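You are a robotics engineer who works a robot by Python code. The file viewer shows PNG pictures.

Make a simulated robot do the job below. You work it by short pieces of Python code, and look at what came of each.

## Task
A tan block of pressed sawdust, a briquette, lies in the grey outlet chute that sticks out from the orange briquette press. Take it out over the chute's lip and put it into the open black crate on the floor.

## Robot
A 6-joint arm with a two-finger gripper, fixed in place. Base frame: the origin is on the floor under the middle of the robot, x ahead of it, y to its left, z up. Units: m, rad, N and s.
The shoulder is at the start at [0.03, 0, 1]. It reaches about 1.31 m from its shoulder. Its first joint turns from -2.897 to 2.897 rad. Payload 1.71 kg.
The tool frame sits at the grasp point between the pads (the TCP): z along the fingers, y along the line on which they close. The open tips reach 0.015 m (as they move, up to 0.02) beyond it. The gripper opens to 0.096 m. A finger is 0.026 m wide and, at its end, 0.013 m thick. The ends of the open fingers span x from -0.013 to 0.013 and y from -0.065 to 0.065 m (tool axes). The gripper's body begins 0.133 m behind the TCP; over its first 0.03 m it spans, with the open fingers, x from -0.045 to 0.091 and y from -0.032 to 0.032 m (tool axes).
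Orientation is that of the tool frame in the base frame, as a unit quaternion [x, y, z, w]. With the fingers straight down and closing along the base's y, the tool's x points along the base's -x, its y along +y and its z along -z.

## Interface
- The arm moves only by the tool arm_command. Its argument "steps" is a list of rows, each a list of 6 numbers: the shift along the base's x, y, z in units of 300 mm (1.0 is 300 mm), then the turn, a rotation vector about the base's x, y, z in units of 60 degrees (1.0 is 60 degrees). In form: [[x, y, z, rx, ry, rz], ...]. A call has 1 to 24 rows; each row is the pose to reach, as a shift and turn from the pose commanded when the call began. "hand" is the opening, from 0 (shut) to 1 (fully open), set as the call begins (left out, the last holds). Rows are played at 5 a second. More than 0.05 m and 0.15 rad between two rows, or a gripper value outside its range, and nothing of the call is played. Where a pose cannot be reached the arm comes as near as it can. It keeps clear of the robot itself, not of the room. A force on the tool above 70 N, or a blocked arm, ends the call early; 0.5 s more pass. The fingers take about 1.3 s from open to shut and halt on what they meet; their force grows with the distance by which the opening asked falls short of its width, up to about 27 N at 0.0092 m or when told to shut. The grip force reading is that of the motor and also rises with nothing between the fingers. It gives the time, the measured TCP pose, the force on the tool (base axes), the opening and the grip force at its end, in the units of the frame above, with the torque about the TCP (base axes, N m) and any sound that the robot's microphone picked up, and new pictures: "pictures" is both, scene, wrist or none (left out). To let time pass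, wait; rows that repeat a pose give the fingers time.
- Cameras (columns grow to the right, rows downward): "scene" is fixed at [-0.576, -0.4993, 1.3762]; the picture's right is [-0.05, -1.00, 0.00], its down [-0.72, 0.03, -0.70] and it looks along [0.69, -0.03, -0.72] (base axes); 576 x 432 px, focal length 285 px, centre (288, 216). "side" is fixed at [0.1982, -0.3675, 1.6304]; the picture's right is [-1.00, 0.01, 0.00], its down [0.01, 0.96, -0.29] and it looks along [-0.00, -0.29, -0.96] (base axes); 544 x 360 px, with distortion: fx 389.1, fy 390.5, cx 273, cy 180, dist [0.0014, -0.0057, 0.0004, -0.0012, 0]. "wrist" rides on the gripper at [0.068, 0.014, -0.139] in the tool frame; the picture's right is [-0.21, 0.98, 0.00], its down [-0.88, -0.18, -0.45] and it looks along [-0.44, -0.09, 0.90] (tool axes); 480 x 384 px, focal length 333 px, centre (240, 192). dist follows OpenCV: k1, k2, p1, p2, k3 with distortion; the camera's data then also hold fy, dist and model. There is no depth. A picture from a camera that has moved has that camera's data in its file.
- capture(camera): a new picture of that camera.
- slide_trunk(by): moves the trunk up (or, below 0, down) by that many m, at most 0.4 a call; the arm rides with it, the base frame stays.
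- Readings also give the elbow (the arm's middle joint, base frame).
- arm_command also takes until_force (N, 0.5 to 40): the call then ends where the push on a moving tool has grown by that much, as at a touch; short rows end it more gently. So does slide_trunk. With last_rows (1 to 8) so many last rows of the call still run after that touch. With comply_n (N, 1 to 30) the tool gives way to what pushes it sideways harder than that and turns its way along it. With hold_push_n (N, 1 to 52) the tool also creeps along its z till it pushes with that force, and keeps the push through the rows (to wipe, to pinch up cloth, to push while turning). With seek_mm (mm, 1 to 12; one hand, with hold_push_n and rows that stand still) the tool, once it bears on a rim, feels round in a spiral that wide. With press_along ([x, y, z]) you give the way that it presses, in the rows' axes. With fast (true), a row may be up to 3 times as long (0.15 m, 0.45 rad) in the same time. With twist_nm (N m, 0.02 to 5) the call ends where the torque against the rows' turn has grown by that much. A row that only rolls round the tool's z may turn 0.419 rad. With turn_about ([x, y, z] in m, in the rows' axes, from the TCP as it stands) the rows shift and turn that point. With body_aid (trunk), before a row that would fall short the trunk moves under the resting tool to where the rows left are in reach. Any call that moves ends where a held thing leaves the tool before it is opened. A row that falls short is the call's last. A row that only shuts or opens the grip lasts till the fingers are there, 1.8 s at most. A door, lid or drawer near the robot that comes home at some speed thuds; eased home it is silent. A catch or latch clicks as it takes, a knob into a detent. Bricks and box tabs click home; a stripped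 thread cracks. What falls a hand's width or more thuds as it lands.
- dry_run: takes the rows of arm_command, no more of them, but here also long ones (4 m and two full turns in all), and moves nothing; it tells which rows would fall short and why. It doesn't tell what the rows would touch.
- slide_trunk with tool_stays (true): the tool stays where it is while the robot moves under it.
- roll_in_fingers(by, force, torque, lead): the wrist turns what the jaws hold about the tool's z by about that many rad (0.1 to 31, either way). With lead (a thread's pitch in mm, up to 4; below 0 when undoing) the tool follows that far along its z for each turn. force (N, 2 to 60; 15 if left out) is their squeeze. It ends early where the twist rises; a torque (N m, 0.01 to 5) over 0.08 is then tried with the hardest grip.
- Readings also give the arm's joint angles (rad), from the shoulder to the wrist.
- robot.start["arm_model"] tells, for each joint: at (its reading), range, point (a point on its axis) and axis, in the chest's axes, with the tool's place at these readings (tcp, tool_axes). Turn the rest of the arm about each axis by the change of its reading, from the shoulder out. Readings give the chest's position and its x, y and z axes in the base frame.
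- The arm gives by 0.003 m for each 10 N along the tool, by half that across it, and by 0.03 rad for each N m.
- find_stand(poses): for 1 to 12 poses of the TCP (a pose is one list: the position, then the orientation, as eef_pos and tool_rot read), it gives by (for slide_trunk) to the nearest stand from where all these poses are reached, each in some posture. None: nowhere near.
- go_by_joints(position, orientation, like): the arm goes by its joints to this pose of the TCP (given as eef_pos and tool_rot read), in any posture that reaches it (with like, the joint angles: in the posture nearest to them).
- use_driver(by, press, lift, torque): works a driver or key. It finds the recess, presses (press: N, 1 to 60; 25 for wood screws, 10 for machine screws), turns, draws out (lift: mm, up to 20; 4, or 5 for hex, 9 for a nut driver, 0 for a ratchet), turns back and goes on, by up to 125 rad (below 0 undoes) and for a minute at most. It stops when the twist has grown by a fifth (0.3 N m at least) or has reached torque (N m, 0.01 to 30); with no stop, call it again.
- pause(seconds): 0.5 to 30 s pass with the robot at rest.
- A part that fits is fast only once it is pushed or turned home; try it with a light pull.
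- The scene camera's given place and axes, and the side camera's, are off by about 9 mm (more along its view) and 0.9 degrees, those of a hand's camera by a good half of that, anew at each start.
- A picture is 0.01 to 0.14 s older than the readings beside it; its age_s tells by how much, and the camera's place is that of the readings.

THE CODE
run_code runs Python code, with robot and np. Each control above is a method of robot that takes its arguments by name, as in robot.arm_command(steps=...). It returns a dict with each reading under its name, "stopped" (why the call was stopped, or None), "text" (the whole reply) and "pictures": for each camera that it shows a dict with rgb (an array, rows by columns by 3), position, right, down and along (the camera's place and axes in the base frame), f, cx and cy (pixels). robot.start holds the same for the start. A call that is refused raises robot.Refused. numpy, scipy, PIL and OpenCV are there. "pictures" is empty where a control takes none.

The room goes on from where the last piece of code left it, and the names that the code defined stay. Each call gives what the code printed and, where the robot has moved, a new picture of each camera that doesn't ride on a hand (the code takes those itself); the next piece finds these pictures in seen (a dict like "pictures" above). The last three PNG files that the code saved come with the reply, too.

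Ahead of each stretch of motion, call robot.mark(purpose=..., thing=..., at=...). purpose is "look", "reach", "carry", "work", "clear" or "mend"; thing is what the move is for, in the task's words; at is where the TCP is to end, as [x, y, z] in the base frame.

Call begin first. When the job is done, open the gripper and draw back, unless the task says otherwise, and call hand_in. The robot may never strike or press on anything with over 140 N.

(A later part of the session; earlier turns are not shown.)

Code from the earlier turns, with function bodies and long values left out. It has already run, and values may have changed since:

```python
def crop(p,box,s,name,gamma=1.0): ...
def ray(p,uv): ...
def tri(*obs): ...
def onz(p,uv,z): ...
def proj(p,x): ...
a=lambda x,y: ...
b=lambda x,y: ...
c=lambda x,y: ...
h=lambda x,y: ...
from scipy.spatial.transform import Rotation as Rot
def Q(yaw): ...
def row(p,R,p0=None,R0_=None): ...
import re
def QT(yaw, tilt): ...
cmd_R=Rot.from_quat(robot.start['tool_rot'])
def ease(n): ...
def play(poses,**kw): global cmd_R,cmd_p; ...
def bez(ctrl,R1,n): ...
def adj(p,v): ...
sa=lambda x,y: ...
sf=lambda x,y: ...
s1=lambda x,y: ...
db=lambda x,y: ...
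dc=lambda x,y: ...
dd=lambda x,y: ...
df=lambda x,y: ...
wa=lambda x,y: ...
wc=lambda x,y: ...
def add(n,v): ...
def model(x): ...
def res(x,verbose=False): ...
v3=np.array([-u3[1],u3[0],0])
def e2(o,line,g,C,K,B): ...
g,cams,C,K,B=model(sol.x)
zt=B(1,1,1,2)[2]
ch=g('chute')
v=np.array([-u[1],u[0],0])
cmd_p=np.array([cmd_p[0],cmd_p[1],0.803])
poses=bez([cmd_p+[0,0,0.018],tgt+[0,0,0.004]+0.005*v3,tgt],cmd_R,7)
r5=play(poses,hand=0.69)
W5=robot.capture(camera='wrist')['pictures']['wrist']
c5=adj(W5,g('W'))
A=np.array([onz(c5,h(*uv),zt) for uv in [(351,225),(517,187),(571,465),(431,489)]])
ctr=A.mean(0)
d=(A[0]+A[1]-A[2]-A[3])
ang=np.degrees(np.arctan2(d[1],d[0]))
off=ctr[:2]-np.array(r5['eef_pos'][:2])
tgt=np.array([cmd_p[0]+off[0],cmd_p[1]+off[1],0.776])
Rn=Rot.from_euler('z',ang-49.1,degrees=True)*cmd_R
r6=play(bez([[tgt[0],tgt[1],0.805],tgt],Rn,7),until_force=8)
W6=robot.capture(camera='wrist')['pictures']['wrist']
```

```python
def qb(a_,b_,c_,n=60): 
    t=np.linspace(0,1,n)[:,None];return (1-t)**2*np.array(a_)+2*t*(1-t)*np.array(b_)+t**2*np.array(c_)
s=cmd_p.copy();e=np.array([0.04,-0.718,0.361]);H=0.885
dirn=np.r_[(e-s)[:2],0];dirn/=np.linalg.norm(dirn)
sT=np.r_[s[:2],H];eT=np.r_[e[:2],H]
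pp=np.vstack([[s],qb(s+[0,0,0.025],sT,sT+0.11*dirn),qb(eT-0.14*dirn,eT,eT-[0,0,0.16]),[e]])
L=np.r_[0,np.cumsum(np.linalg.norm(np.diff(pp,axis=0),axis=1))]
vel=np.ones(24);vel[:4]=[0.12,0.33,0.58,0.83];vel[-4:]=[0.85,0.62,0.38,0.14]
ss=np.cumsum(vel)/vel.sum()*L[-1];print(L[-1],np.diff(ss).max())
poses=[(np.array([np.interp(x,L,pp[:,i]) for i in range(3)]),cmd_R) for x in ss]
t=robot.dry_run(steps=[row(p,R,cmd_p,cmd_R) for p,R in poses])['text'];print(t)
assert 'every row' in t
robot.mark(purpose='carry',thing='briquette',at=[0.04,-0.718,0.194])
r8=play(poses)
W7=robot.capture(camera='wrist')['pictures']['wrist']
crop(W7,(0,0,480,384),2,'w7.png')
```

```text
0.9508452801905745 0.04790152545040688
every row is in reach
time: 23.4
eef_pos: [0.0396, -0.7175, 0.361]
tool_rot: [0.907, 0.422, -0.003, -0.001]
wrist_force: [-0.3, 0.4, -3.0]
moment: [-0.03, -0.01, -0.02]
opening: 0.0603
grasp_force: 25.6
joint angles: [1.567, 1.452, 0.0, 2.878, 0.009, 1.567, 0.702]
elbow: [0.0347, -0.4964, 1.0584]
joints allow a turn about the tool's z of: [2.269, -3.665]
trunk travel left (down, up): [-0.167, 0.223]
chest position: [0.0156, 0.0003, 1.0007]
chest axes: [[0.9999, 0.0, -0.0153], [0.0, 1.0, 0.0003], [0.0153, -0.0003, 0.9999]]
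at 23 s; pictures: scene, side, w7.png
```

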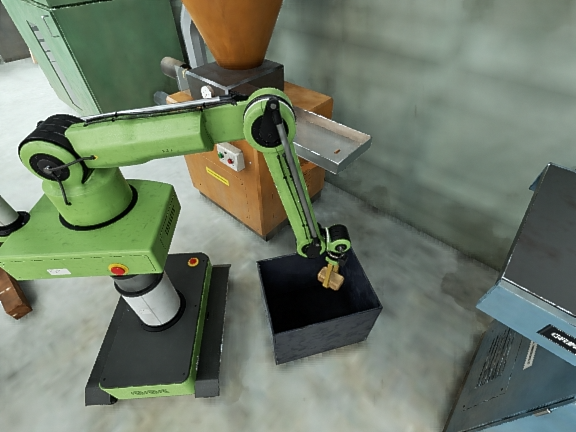

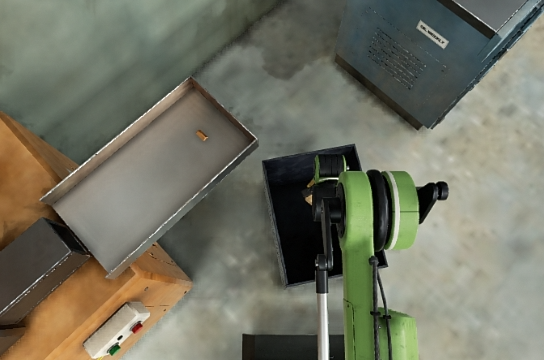

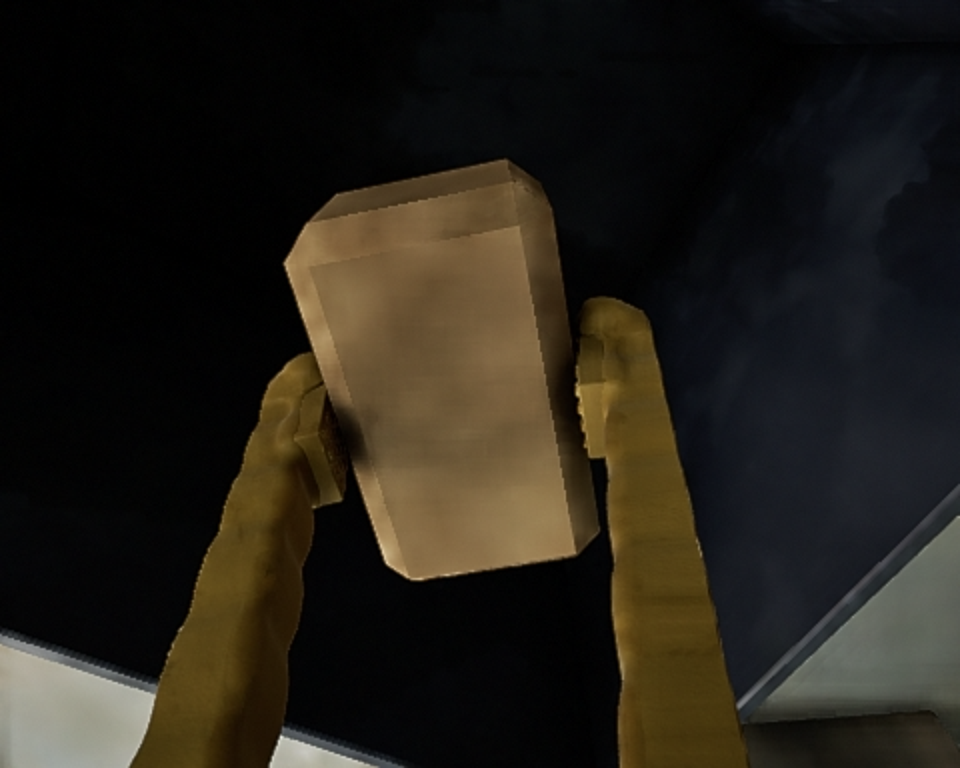

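```python
robot.mark(purpose='carry',thing='briquette',at=[0.04,-0.718,0.194])
r9=robot.slide_trunk(by=-0.167);print(r9['text'])
W8=robot.capture(camera='wrist')['pictures']['wrist']
crop(W8,(0,0,480,384),2,'w8.png',0.6)
```

```text
time: 25.1
eef_pos: [0.0389, -0.7183, 0.2709]
tool_rot: [0.906, 0.423, -0.003, 0.0]
wrist_force: [0.4, -1.2, -2.2]
moment: [0.04, 0.0, -0.04]
opening: 0.033
grasp_force: 0.3
joint angles: [1.567, 1.463, 0.0, 2.878, 0.01, 1.567, 0.702]
elbow: [0.0319, -0.4961, 0.9669]
trunk travel left (down, up): [-0.083, 0.307]
chest position: [0.0137, -0.0009, 0.9135]
chest axes: [[0.9999, 0.0, -0.0152], [0.0, 1.0, 0.0013], [0.0152, -0.0013, 0.9999]]
heard: thud
stopped: the held thing left the tool; the commanded pose is now the measured one
at 26 s; pictures: scene, side, w8.png
```

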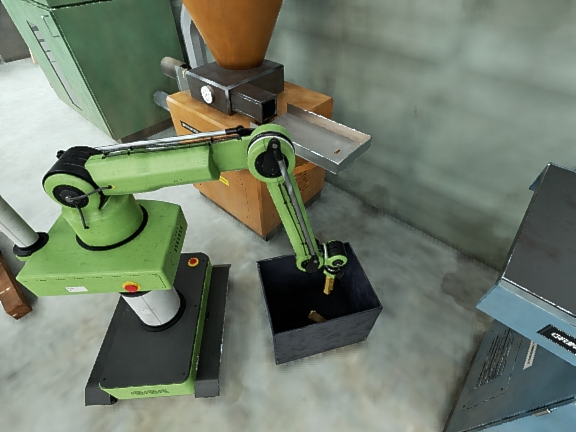

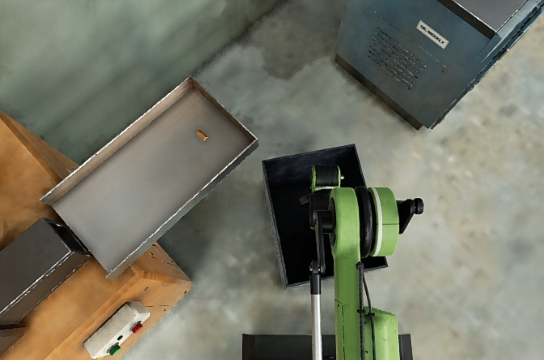

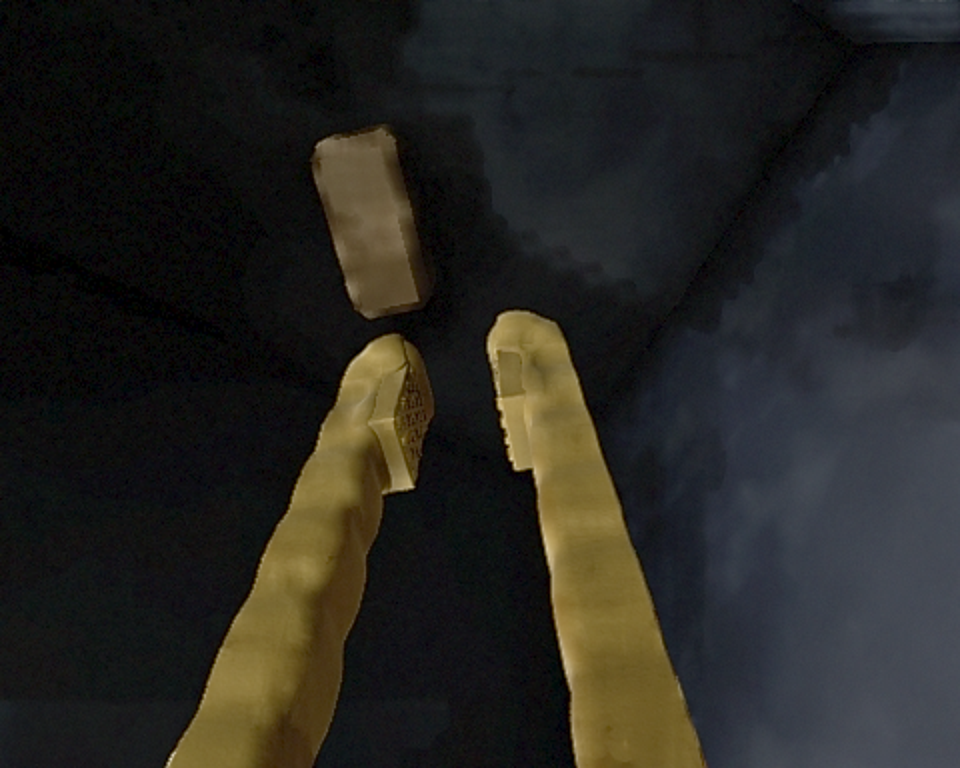

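```python
cmd_p,cmd_R=np.array(r9['eef_pos']),Rot.from_quat(r9['tool_rot'])
ws=[robot.capture(camera='wrist') for _ in range(4)]
print(ws[-1]['text'])
W9=dict(ws[-1]['pictures']['wrist']);W9['rgb']=np.mean([w['pictures']['wrist']['rgb'] for w in ws],0).astype(np.uint8)
crop(W9,(120,40,260,180),6,'a.png',0.5)
c9=adj(W9,g('W'))
print(tri((c9,h(370,222)),(cams['S'],(318,317))))
q=[onz(c9,h(*uv),0.06) for uv in [(352,132),(392,312),(333,232),(402,218)]]
print(q,np.linalg.norm(q[0]-q[1]),np.linalg.norm(q[2]-q[3]))
crop(seen['scene'],(245,230,395,375),6,'c.png',0.6)
```

```text
taken
(array([ 0.0017, -0.6811,  0.073 ]), [0.001, 0.001])
[array([ 0.0296, -0.6479,  0.06  ]), array([-0.0359, -0.7184,  0.06  ]), array([-0.0185, -0.6678,  0.06  ]), array([ 0.0104, -0.6922,  0.06  ])] 0.09617358817277909 0.03786617125924523
at 26 s; pictures: a.png, c.png
```

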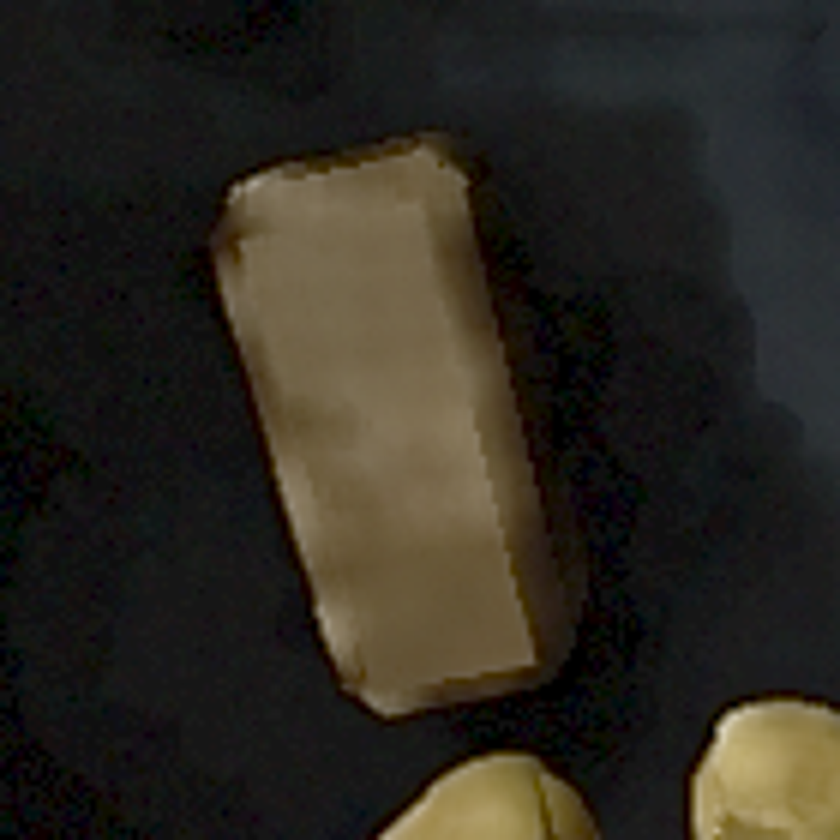

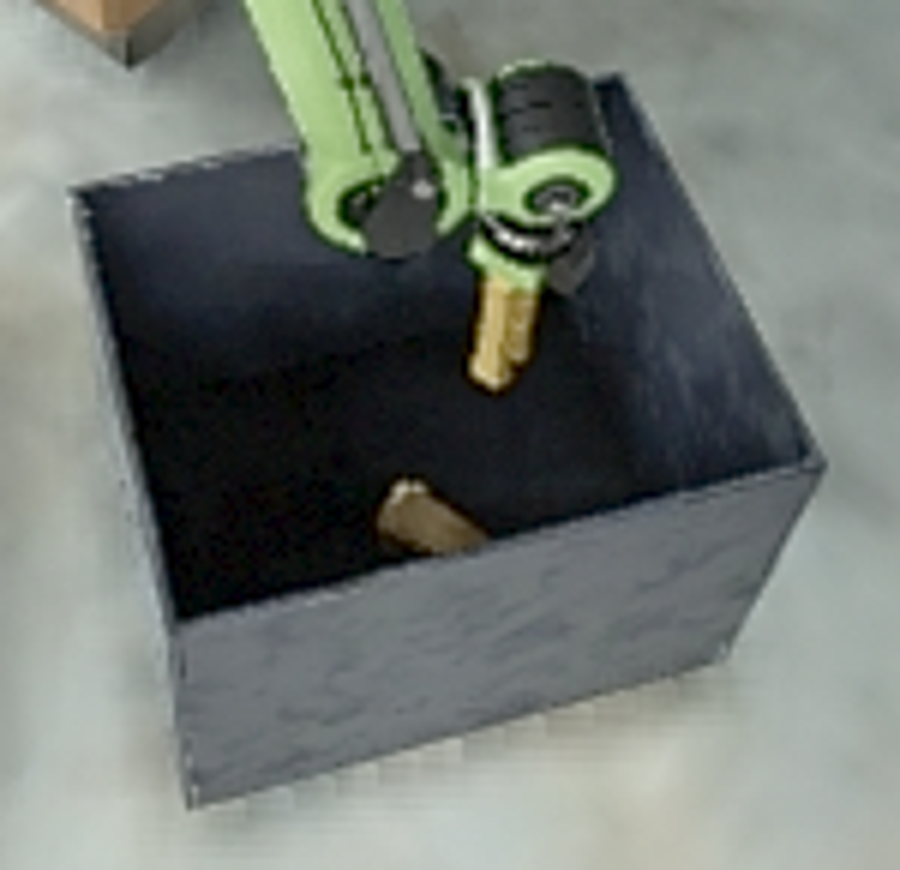

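```python
tgt=[0.039,-0.718,0.52]
robot.mark(purpose='clear',thing='briquette',at=tgt)
r10=play(bez([tgt],cmd_R,10),hand=1.0)
W10=robot.capture(camera='wrist')['pictures']['wrist']
crop(W10,(0,0,480,384),2,'w10.png',0.6)
```

```text
time: 28.3
eef_pos: [0.0399, -0.7176, 0.5185]
tool_rot: [0.906, 0.423, -0.006, -0.002]
wrist_force: [-0.8, -0.6, 0.2]
moment: [0.0, 0.03, -0.01]
opening: 0.0956
grasp_force: 0.1
joint angles: [1.569, 0.99, 0.0, 2.695, 0.005, 1.569, 0.7]
elbow: [0.0299, -0.4199, 1.1883]
joints allow a turn about the tool's z of: [2.269, -3.665]
trunk travel left (down, up): [-0.083, 0.307]
chest position: [0.015, -0.0001, 0.9131]
chest axes: [[0.9999, 0.0, -0.0154], [0.0, 1.0, 0.0002], [0.0154, -0.0002, 0.9999]]
at 28 s; pictures: scene, side, w10.png
```

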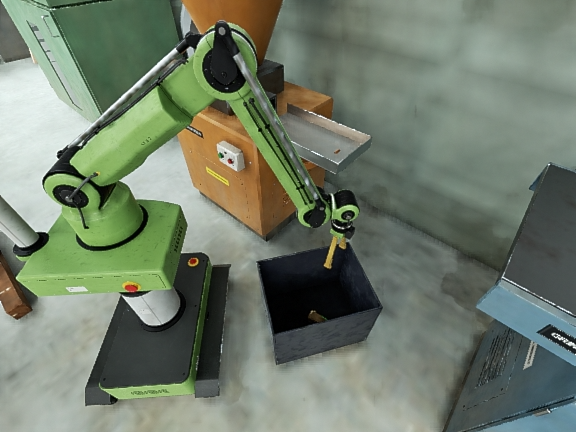

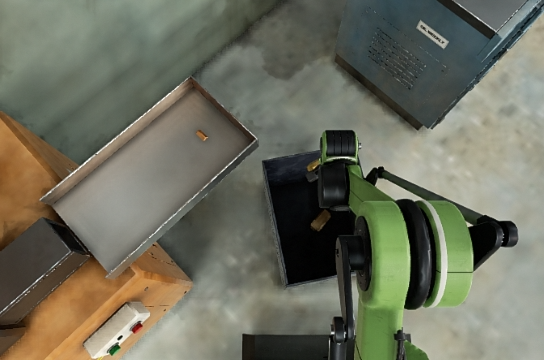

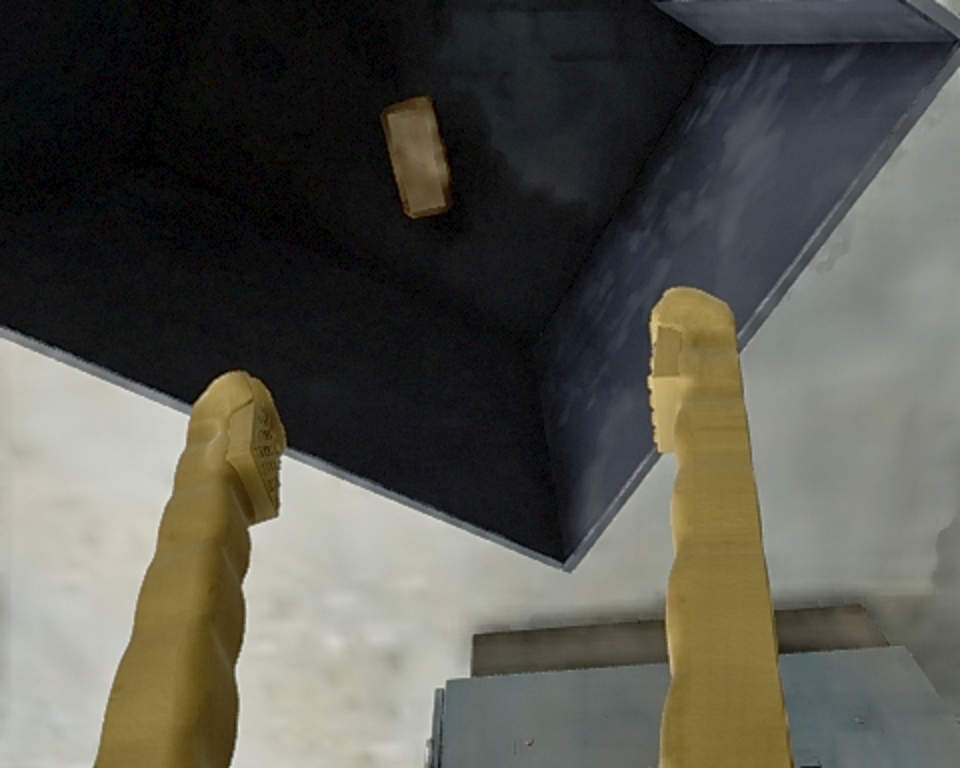

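Request:
hand_in()

```text
Handed in.
```

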